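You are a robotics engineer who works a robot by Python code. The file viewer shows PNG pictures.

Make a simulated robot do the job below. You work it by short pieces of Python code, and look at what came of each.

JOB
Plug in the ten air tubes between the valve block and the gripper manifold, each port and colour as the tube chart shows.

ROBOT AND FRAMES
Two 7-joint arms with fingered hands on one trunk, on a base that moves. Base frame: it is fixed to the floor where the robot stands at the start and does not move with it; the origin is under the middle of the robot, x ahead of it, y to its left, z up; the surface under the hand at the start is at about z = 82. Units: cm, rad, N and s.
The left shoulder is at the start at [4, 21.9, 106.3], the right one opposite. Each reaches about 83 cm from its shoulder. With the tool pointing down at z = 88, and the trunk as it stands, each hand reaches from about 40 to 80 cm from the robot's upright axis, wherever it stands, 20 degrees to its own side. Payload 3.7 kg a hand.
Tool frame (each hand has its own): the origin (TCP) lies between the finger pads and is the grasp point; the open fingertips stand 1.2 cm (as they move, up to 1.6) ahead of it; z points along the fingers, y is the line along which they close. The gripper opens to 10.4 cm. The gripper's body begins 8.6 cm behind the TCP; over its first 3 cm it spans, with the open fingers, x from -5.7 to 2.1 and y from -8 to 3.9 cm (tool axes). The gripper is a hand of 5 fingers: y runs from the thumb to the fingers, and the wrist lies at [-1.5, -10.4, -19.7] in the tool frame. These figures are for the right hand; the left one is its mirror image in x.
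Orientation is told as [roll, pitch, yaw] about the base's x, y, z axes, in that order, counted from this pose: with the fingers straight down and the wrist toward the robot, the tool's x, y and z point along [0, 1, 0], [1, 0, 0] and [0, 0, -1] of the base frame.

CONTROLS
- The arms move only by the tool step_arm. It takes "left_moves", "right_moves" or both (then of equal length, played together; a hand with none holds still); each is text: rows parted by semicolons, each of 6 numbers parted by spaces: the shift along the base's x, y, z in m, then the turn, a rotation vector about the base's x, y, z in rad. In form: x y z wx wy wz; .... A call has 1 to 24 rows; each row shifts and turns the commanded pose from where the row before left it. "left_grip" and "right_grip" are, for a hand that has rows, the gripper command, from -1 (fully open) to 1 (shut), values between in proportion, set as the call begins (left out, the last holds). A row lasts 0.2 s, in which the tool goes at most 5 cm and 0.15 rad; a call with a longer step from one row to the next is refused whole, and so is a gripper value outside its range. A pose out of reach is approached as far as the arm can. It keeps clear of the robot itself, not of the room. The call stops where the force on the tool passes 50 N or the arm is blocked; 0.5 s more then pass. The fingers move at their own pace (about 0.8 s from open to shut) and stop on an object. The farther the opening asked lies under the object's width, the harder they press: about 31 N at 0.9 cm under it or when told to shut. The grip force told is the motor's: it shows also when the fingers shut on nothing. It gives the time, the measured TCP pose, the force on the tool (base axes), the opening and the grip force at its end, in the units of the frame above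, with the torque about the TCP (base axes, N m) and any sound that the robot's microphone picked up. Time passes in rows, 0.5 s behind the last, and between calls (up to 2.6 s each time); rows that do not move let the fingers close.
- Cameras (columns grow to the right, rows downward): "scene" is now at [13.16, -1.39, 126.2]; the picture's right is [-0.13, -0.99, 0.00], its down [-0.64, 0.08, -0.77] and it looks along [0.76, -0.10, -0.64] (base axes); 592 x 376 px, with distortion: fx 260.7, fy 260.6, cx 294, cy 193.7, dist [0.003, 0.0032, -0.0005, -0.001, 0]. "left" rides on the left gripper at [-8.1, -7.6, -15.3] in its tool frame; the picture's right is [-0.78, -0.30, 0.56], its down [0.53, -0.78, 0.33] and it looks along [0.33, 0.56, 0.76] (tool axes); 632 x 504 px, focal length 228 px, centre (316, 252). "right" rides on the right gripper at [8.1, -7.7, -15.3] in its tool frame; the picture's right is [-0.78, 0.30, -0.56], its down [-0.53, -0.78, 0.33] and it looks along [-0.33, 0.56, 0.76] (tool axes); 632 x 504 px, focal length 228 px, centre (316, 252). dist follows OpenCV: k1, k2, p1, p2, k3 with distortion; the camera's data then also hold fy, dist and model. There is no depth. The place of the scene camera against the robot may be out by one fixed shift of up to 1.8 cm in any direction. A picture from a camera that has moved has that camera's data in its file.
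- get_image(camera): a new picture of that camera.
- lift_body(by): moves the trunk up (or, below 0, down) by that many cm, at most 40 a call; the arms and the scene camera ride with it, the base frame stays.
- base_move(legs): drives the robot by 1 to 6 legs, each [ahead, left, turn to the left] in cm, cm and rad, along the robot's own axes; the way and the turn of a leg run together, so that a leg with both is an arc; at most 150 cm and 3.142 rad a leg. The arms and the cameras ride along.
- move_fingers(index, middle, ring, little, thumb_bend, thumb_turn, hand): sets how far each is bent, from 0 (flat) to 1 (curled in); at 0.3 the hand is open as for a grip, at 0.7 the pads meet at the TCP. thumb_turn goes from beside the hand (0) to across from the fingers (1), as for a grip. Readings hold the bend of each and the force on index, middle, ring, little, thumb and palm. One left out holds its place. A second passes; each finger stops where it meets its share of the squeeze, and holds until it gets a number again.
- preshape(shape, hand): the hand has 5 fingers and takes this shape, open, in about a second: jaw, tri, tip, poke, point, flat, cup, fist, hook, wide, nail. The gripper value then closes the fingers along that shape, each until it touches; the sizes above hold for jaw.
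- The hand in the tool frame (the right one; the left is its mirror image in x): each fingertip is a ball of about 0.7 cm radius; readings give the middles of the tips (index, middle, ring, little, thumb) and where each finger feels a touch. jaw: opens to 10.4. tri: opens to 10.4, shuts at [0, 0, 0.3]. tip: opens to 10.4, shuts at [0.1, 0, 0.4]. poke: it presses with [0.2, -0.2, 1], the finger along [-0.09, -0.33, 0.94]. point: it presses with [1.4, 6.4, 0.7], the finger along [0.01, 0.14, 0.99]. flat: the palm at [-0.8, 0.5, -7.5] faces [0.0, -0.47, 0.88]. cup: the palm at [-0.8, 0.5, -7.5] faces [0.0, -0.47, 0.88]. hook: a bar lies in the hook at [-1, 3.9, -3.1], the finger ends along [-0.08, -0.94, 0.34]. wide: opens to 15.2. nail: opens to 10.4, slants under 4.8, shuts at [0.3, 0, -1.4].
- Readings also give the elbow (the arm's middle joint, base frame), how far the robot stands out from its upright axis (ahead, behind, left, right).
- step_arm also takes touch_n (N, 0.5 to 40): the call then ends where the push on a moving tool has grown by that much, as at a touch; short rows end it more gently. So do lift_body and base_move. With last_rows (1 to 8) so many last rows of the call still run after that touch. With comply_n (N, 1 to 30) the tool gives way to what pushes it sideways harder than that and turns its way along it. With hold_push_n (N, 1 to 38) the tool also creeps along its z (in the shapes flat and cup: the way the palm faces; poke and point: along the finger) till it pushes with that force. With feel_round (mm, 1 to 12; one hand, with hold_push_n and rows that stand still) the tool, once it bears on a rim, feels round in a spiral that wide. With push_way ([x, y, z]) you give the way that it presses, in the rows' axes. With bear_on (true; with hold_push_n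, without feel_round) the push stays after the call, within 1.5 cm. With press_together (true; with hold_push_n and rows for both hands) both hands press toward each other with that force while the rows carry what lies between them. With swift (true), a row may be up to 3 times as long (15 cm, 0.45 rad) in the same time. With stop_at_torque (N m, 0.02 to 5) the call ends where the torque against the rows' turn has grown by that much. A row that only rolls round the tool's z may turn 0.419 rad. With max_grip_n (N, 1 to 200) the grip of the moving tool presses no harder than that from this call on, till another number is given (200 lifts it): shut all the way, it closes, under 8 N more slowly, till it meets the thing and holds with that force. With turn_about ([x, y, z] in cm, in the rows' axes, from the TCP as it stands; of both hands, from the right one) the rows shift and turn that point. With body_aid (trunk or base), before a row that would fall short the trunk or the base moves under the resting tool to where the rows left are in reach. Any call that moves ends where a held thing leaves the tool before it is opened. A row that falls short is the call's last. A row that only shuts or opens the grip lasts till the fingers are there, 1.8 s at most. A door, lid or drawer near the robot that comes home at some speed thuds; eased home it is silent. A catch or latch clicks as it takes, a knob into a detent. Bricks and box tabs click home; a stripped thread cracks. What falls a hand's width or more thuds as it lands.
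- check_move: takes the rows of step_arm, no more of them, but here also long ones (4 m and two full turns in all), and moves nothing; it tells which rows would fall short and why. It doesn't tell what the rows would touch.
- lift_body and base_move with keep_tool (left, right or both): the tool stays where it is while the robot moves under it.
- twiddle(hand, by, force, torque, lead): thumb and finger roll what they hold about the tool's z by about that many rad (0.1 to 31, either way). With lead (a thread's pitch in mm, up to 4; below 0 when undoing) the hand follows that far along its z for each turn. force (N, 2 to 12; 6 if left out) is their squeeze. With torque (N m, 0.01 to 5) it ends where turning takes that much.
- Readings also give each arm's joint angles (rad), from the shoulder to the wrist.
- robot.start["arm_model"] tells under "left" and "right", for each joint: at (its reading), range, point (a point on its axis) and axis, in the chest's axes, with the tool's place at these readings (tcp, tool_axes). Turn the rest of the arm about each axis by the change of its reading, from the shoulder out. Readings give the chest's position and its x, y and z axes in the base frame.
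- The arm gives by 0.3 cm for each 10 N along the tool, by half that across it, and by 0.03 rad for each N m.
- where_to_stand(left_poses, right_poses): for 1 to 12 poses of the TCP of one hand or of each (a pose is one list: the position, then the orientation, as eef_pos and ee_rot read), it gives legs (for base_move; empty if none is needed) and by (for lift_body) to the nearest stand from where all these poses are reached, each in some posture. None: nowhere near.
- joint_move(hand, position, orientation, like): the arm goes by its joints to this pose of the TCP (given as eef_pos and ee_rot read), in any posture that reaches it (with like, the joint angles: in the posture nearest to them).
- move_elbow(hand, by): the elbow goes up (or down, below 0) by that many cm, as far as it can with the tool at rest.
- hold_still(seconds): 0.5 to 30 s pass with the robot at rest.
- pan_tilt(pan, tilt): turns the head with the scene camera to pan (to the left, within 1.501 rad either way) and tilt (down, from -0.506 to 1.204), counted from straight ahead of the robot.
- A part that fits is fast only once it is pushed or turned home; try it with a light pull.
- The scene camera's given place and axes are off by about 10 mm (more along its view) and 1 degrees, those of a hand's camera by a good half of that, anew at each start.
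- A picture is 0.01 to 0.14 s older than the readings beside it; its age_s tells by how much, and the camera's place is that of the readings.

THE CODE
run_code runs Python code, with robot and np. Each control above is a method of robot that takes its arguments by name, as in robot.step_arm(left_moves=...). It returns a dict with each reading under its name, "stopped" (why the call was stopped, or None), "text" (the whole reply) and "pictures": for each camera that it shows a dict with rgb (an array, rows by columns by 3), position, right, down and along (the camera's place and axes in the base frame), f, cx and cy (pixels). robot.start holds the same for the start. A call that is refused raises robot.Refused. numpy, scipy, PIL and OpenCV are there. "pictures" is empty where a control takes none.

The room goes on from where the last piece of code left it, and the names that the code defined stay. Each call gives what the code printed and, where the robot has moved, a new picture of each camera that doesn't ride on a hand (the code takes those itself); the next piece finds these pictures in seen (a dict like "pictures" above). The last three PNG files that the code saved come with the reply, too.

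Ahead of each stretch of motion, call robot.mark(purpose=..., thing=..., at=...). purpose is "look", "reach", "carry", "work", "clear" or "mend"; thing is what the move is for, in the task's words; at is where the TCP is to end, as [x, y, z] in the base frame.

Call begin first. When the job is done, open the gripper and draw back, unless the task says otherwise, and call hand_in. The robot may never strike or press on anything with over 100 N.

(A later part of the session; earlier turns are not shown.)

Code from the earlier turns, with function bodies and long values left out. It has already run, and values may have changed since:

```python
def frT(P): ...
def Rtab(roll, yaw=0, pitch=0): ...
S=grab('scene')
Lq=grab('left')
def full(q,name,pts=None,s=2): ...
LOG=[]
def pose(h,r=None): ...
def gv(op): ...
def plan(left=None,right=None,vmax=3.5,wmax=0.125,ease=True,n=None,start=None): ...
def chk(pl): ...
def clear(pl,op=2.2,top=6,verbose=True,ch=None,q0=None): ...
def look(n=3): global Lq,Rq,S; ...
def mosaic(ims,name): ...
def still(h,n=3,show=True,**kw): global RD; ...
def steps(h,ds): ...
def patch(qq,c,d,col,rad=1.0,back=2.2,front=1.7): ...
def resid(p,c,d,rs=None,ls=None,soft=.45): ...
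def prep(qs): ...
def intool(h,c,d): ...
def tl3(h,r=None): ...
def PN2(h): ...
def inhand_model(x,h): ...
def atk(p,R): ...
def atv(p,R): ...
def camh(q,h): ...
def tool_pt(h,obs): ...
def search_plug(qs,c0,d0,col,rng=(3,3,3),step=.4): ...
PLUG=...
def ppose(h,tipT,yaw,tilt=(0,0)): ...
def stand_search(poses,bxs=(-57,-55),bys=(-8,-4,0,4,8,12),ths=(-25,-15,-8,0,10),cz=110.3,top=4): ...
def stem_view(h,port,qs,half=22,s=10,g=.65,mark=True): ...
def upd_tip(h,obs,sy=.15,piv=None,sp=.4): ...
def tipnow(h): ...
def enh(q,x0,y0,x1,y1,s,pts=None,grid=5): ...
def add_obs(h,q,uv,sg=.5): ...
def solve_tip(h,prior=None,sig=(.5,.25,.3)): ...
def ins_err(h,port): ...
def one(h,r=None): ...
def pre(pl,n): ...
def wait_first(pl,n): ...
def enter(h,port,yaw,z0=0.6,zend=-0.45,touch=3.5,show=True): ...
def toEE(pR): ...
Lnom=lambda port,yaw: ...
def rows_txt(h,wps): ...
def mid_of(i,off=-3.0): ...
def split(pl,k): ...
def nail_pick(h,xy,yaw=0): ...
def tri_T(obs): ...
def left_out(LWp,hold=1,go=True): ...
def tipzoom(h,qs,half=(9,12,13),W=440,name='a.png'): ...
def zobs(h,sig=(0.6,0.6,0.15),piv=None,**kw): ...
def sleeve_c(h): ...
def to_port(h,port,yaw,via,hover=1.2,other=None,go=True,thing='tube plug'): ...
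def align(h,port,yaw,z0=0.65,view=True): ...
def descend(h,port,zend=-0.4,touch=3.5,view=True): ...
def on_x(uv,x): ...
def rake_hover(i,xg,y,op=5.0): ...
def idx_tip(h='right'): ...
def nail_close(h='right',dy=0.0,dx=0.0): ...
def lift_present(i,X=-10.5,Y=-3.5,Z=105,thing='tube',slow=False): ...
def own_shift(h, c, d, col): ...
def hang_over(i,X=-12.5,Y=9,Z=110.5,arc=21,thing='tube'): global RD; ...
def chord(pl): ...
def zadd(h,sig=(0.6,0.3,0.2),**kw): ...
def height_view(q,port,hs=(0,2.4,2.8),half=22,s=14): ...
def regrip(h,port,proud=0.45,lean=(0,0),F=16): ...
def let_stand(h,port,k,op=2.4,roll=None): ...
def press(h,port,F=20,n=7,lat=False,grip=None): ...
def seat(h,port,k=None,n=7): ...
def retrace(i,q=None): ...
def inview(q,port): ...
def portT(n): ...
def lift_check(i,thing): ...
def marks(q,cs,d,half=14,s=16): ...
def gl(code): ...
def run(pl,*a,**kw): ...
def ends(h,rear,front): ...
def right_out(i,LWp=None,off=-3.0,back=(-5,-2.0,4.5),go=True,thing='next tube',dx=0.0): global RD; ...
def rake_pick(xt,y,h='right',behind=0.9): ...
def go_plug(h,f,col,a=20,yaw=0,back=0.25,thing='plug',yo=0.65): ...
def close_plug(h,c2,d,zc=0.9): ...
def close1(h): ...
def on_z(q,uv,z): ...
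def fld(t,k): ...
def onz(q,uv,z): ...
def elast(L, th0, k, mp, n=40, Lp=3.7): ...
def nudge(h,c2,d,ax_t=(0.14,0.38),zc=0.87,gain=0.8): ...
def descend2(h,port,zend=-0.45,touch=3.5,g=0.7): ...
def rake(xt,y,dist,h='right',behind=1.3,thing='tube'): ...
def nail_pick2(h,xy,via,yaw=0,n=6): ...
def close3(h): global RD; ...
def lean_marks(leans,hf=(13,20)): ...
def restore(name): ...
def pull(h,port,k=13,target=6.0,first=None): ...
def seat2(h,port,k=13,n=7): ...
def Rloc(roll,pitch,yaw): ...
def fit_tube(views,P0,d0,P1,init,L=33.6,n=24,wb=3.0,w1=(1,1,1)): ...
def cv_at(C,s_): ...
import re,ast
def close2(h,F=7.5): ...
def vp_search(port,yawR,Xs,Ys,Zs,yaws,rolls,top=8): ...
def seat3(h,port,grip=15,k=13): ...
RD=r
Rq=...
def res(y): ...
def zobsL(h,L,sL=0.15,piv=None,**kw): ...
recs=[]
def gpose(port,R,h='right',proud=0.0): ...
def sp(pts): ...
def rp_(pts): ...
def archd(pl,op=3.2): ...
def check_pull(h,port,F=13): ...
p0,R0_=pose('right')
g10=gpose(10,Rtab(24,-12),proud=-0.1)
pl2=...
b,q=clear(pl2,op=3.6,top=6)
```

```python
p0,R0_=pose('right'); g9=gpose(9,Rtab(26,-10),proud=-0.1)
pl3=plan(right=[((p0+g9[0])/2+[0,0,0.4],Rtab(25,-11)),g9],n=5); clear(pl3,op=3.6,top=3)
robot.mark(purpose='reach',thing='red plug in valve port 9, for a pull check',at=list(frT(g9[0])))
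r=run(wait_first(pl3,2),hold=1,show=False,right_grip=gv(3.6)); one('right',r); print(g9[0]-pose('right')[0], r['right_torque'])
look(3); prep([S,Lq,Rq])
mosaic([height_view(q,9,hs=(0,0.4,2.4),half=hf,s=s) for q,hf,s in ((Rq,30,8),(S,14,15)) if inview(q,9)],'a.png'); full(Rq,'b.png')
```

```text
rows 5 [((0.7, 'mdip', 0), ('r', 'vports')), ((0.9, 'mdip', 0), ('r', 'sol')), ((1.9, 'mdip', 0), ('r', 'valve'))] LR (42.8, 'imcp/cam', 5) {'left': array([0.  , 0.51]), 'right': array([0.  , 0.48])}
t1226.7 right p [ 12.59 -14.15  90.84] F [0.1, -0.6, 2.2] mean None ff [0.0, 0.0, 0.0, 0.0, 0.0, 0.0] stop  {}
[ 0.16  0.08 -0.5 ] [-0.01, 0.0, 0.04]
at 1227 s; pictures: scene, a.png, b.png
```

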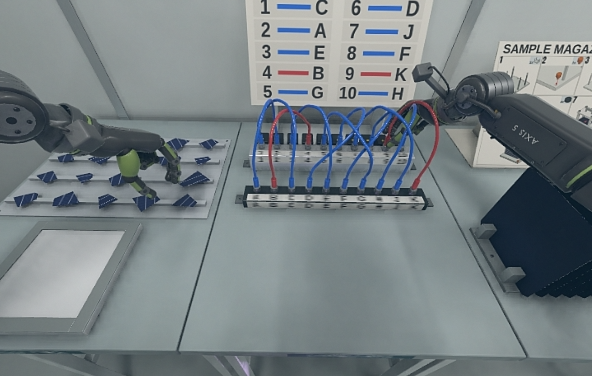

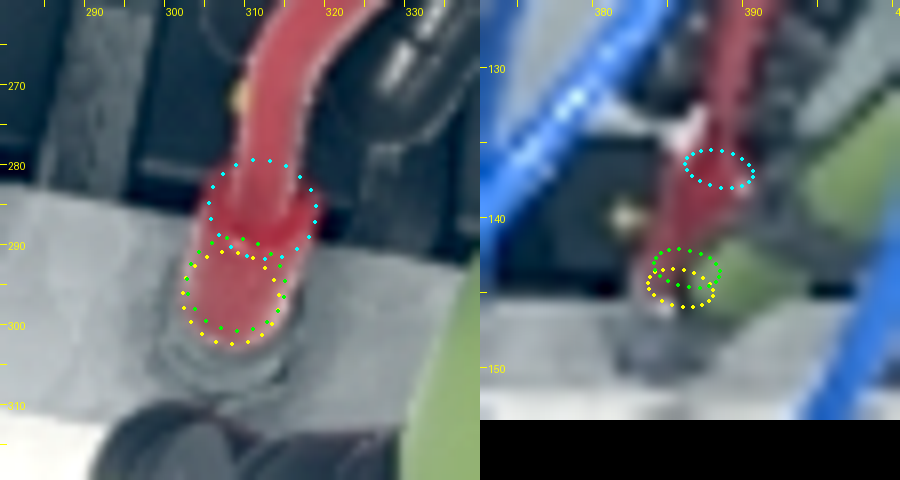

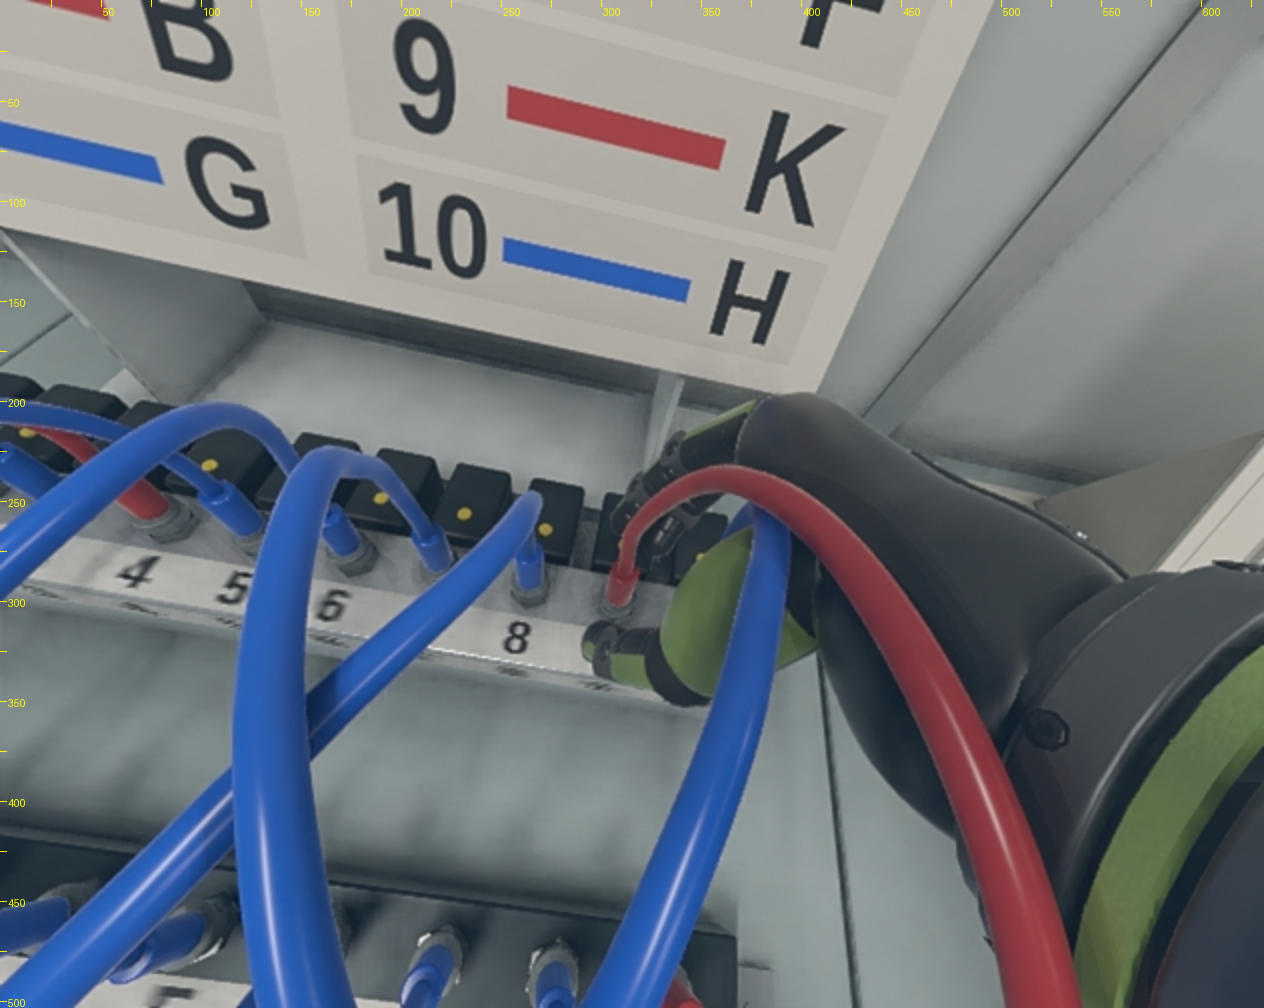

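```python
run(steps('right',[[0.08,0.05,-0.27],[0,0,-0.25]]),show=False); print(g9[0]-pose('right')[0]); one('right')
print(check_pull('right',9))
```

```text
[ 0.07  0.11 -0.1 ]
t1227.3 right p [ 12.67 -14.19  90.44] F [-0.5, -1.1, 3.9] mean None ff [0.0, 0.0, 0.1, 0.1, 0.0, 0.0] stop  {}
t1229.8 right p [ 12.84 -14.06  90.5 ] F [1.7, -1.6, 3.6] mean [0.58, -1.26, 3.29] ff [6.7, 9.3, 0.1, 0.1, 13.6, 0.1] stop  {}
t1229.8 gf 12.9 ff [6.7, 9.3, 0.1, 0.1, 13.6, 0.1] tips [[0.88, 0.66, 0.38], [-0.86, 0.9, 0.52], [-0.08, -0.9, 0.27]] touch [[0.61, 0.46, 0.18], [-0.74, 0.73, 1.0], [0.07, -0.42, 0.43]]
t1230.9 right p [ 12.81 -14.01  90.6 ] F [0.7, -0.8, -9.1] mean [0.84, -0.78, -8.77] ff [6.1, 8.2, 0.0, 0.0, 11.8, 0.1] stop  {}
  dz 0.82 rose 0.10 mean -8.8 t1230.9 gf 13.4 ff [6.1, 8.2, 0.0, 0.0, 11.8, 0.1] tips [[0.88, 0.66, 0.38], [-0.96, 1.0, 0.45], [-0.08, -0.9, 0.27]] touch [[0.55, 0.48, 0.1], [-0.67, 0.72, 0.87], [-0.15, -0.35, 0.37]]
heard None
True
at 1231 s; pictures: scene, a.png
```

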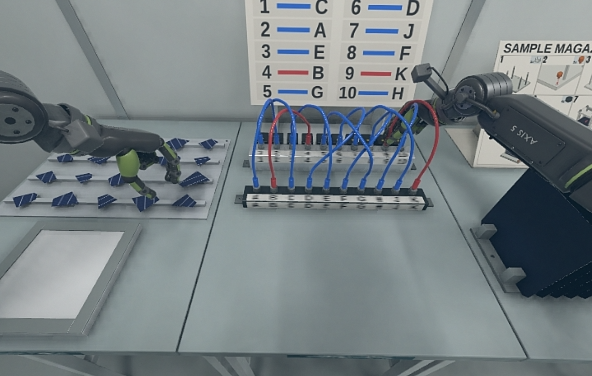

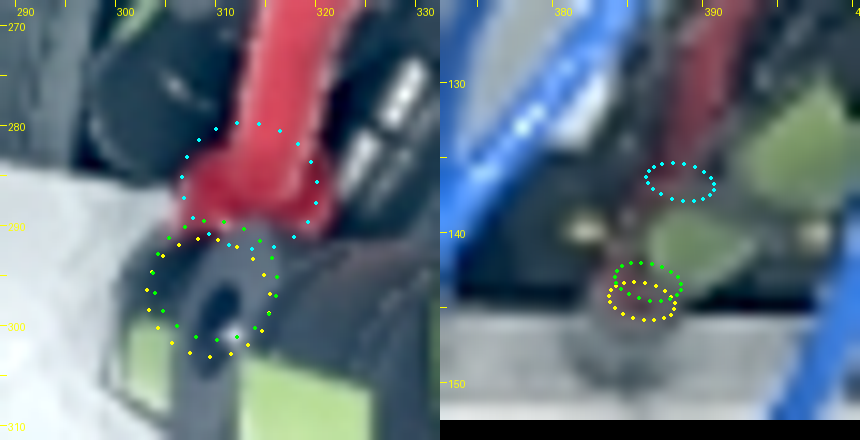

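```python
p0,R0_=pose('right')
OUT=(np.array([10,-25.5,95.]),Rtab(17,-12))
pl=plan(right=[(p0+[0,-4,0.4],R0_),(p0+[-0.8,-8.3,1.6],Rtab(24,-12)),OUT],vmax=2.5); b,q=clear(pl,op=3.6,top=5); print(archd(pl,3.6),b[('r','sign')],b[('r','stack')])
RE=(np.array([-16,-19,107.]),Rtab(0,0)); LE=(np.array([-16,26,106.]),Rtab(0,0))
pl2=plan(right=[(np.array([4,-27,102.5]),Rtab(8,-10)),(np.array([-7,-25,107.]),Rtab(3,-5)),RE],left=[LE],start={'right':OUT}); b2,_=clear(pl2,op=10.4,top=5,q0=q); print(archd(pl2,10.4))
robot.mark(purpose='clear',thing='plugs checked in the valve block',at=list(frT(OUT[0])))
r=run(wait_first(pl,2),show=False,right_grip=gv(3.6)); one('right',r)
```

```text
rows 7 [((1.0, 'mdip', 0), ('r', 'vports')), ((1.2, 'mdip', 0), ('r', 'sol')), ((1.5, 'elbow', 0), ('r', 'stack')), ((2.2, 'mdip', 0), ('r', 'valve')), ((4.4, 'ipip', 0), ('r', 'chart'))] LR (42.6, 'imcp/cam', 0) {'left': array([0.  , 0.51]), 'right': array([0.  , 0.36])}
{9: (-2.4, 'flange', 0), 10: (-1.0, 'base', 0), 8: (3.2, 'itip', 0), 7: (4.4, 'flange', 0)} (4.8, 'lmcp', 7) (1.5, 'elbow', 0)
rows 11 [((4.8, 'lmcp', 0), ('r', 'sign')), ((5.0, 'ttip', 4), ('r', 'stack')), ((5.9, 'itip', 0), ('r', 'chart')), ((7.8, 'mdip', 0), ('l', 'solar')), ((8.6, 'itip', 0), ('r', 'valve'))] LR (23.8, 'cam/cam', 11) {'left': array([0.  , 0.21]), 'right': array([0.  , 0.38])}
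{9: (3.1, 'tip2', 1), 10: (7.6, 'tb1', 0), 8: (13.2, 'cam', 0), 7: (10.1, 'tip2', 0)}
t1235.1 right p [ 10.03 -25.67  95.46] F [0.0, 0.6, 0.3] mean None ff [0.0, 0.0, 0.0, 0.0, 0.0, 0.0] stop  {}
at 1235 s; pictures: scene
```

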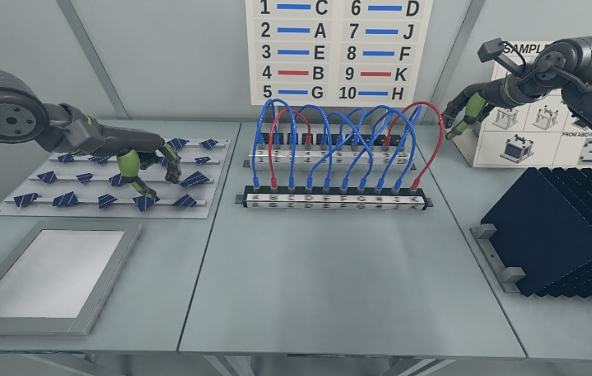

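```python
pl2=plan(right=[(np.array([4,-27,102.5]),Rtab(8,-10)),(np.array([-7,-25,107.]),Rtab(3,-5)),RE],left=[LE]); b2,_=clear(pl2,op=10.4,top=4); print(chk(pl2))
robot.mark(purpose='clear',thing='the ten plugged air tubes',at=list(frT(RE[0])))
r=run(pl2,hold=1,show=False,right_grip=-1,left_grip=-1); one('right',r); one('left',r); print(r['left_opening'],r['right_opening'])
look(6); prep([S,Lq,Rq])
enh(S,230,0,460,215,5).save('a.png')
mosaic([enh(Lq,300,0,632,330,2),enh(Rq,0,0,332,330,2)],'b.png')
from PIL import Image
def strip(ports,qs,half,s):
    ims=[]
    for n_ in ports:
        q=next(q for q in qs if inview(q,n_)); ims.append(height_view(q,n_,hs=(0,2.4),half=half,s=s))
    W=sum(i.size[0] for i in ims); im=Image.new('RGB',(W,ims[0].size[1])); x=0
    for i in ims: im.paste(i,(x,0)); x+=i.size[0]
    return im
a=strip(range(1,11),[S],9,8); b=strip('ABCDEFGHJK',[S],9,8)
im=Image.new('RGB',(a.size[0],a.size[1]*2)); im.paste(a,(0,0)); im.paste(b,(0,a.size[1])); im.save('c.png')
```

```text
rows 11 [((4.6, 'lmcp', 0), ('r', 'sign')), ((5.1, 'ttip', 4), ('r', 'stack')), ((6.0, 'itip', 0), ('r', 'chart')), ((7.7, 'mdip', 0), ('l', 'solar'))] LR (23.8, 'cam/cam', 11) {'left': array([0.  , 0.21]), 'right': array([0.  , 0.36])}
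(11, 'every row is in reach')
t1238.6 right p [-16.1  -18.99 106.98] F [-0.4, -0.1, -1.3] mean None ff [0.1, 0.0, 0.0, 0.1, 0.1, 0.1] stop  {}
t1238.6 left p [-16.09  25.85 106.08] F [0.7, -0.2, -0.2] mean None ff [0.0, 0.0, 0.1, 0.0, 0.1, 0.1] stop  {}
9.81 9.52
at 1245 s; pictures: scene, a.png, b.png, c.png
```

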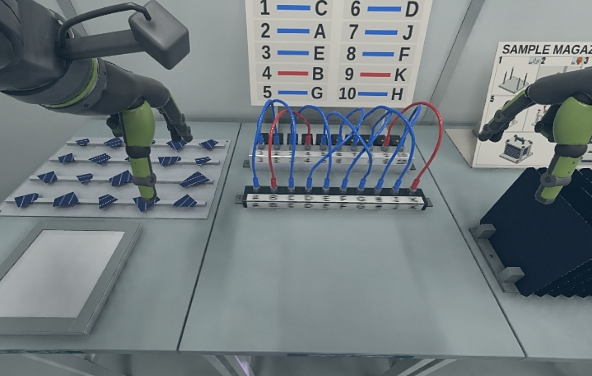

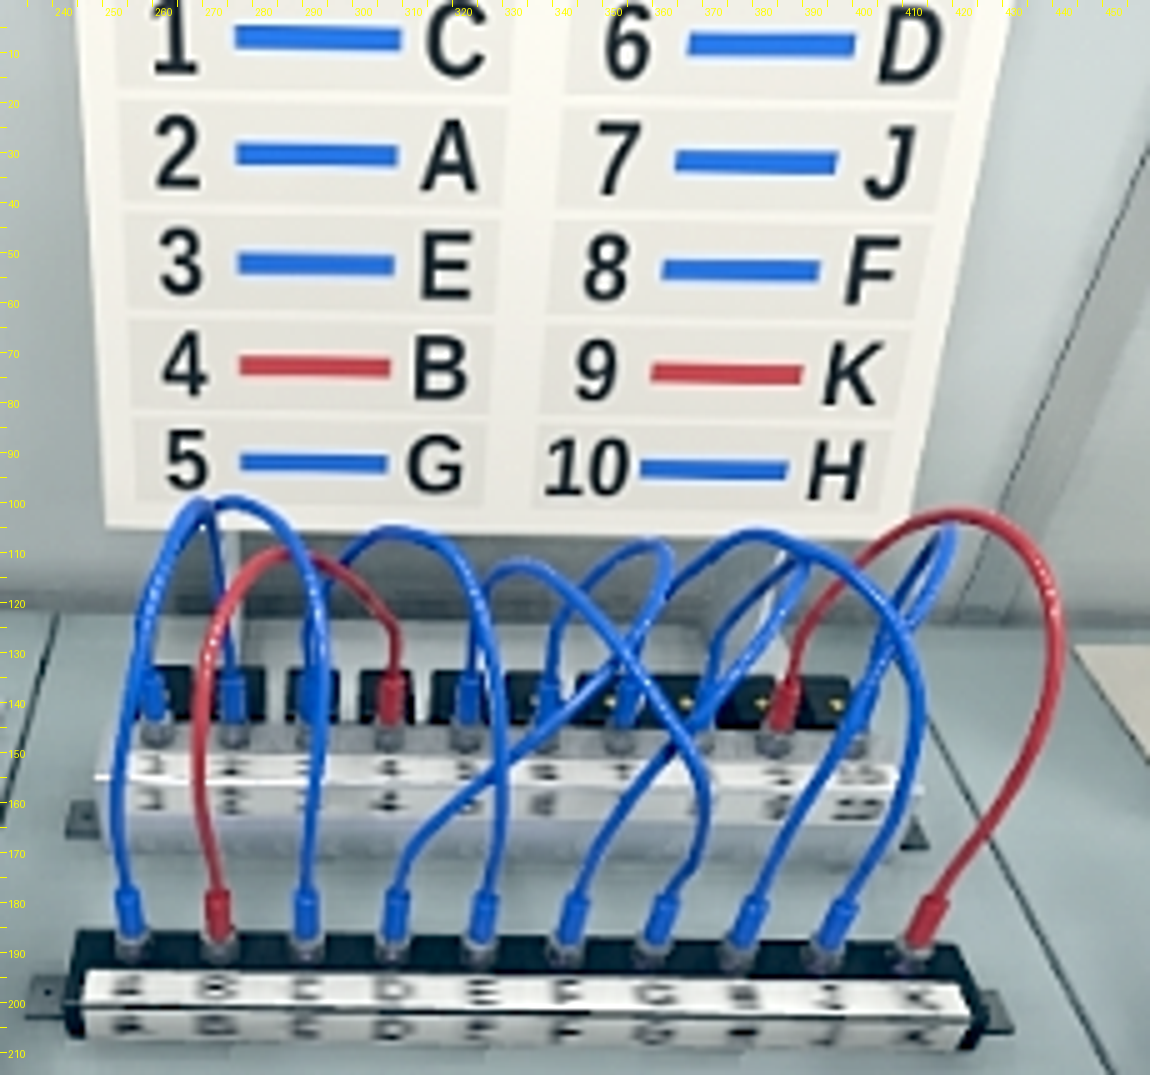

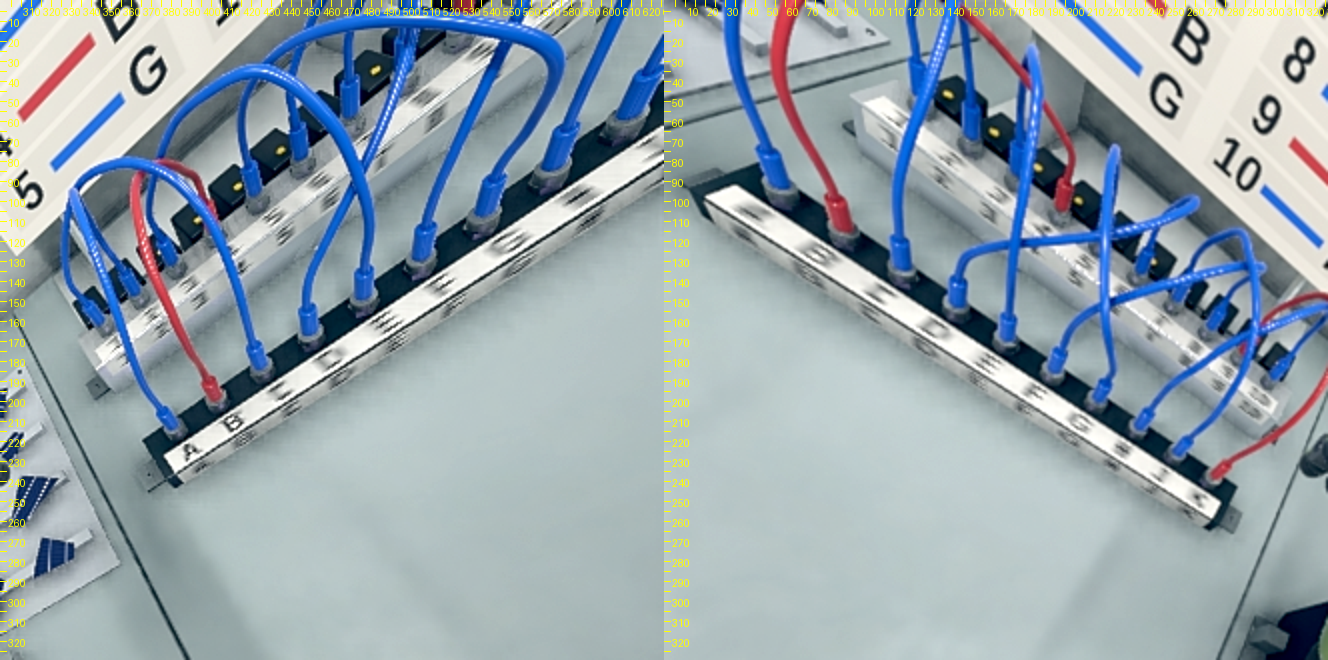

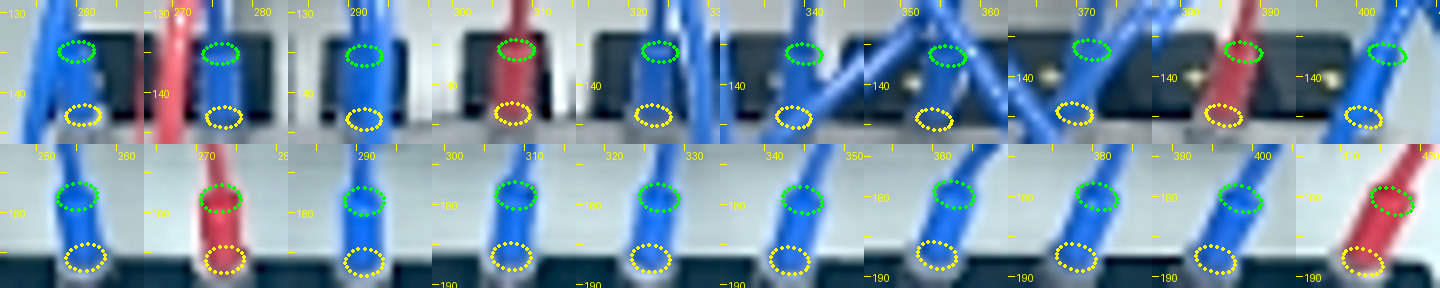

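```python
from PIL import Image
a=Image.fromarray(np.array(robot.start['pictures']['scene']['rgb']).astype(np.uint8)); b=Image.fromarray(np.clip(S['rgb'],0,255).astype(np.uint8))
im=Image.new('RGB',(1184,1504)); im.paste(a.resize((1184,752),Image.LANCZOS),(0,0)); im.paste(b.resize((1184,752),Image.LANCZOS),(0,752)); im.save('a.png')
print([ (re.search(r'time_s: (.*)',l).group(1),re.search(r'heard: (.*)',l).group(1)) for l in LOG if 'heard:' in l and 'heard: snap' not in l])
mx=max((np.linalg.norm(d[h+'_contact_force']),d['time_s'],h) for d in recs for h in ('left','right')); print('largest force read',mx)
```

```text
[('857.1', 'pop')]
largest force read (np.float64(20.062651868584073), 314.8, 'left')
at 1245 s; pictures: a.png
```

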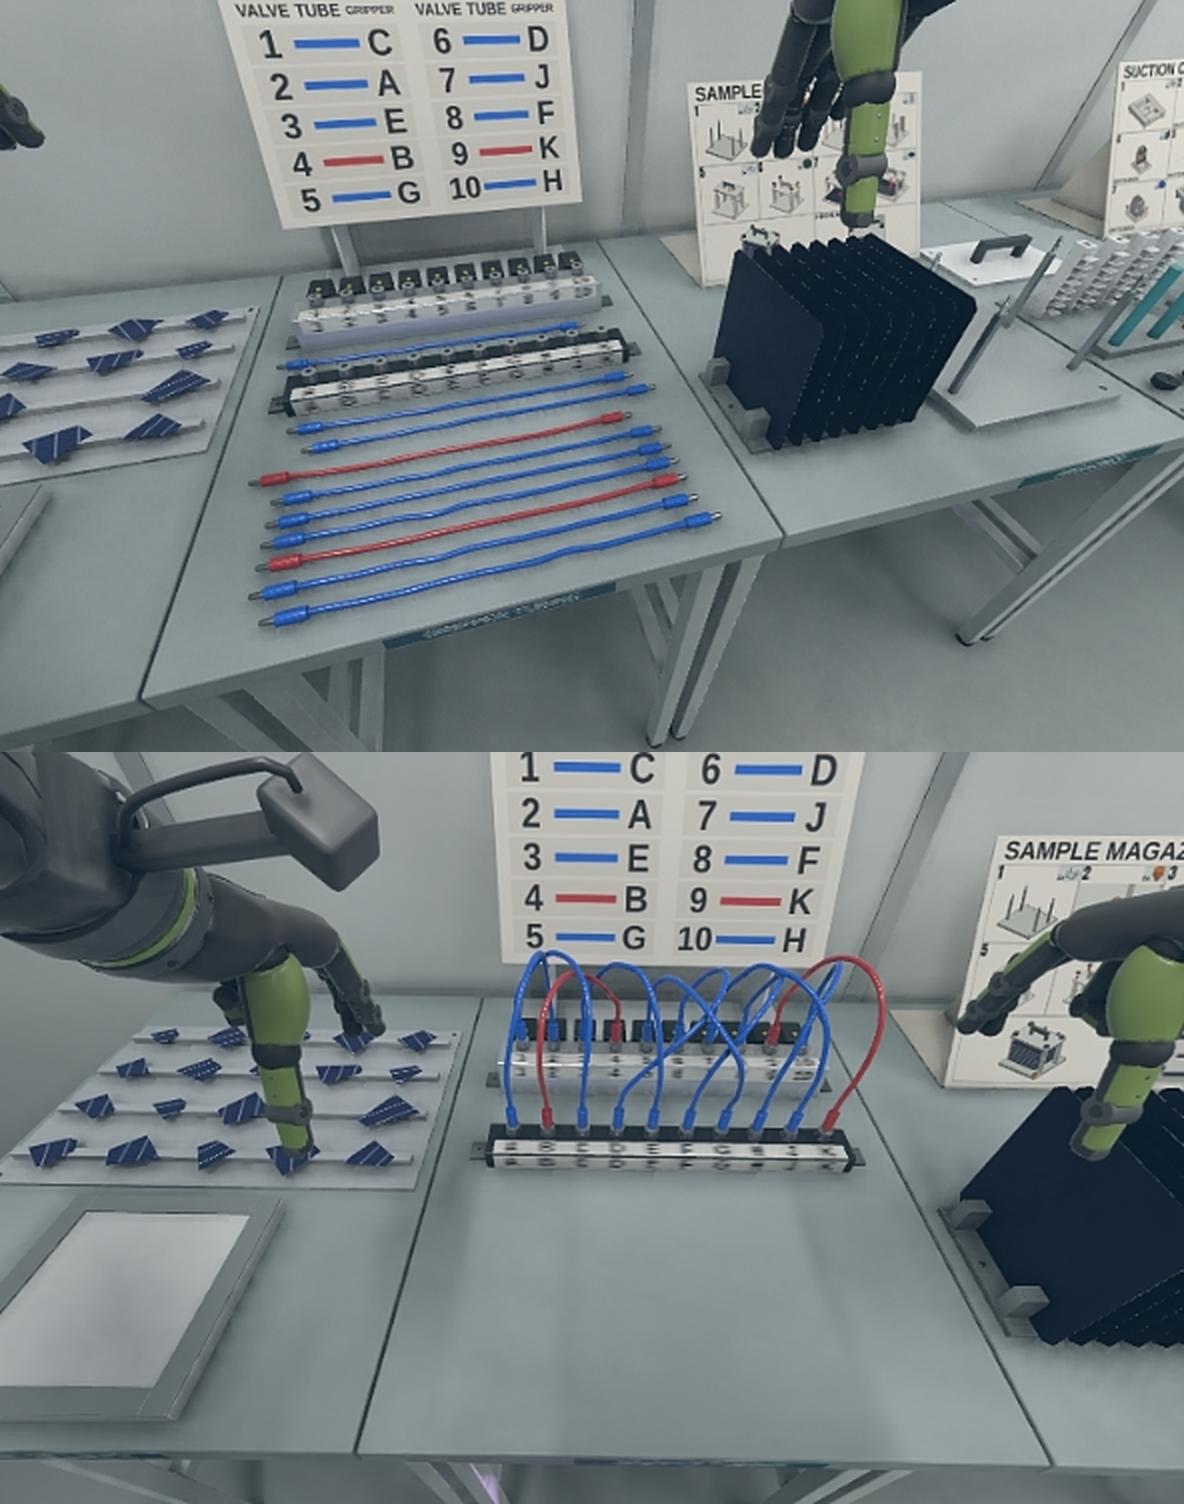

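Request:
hand_in()

```text
Handed in.
```

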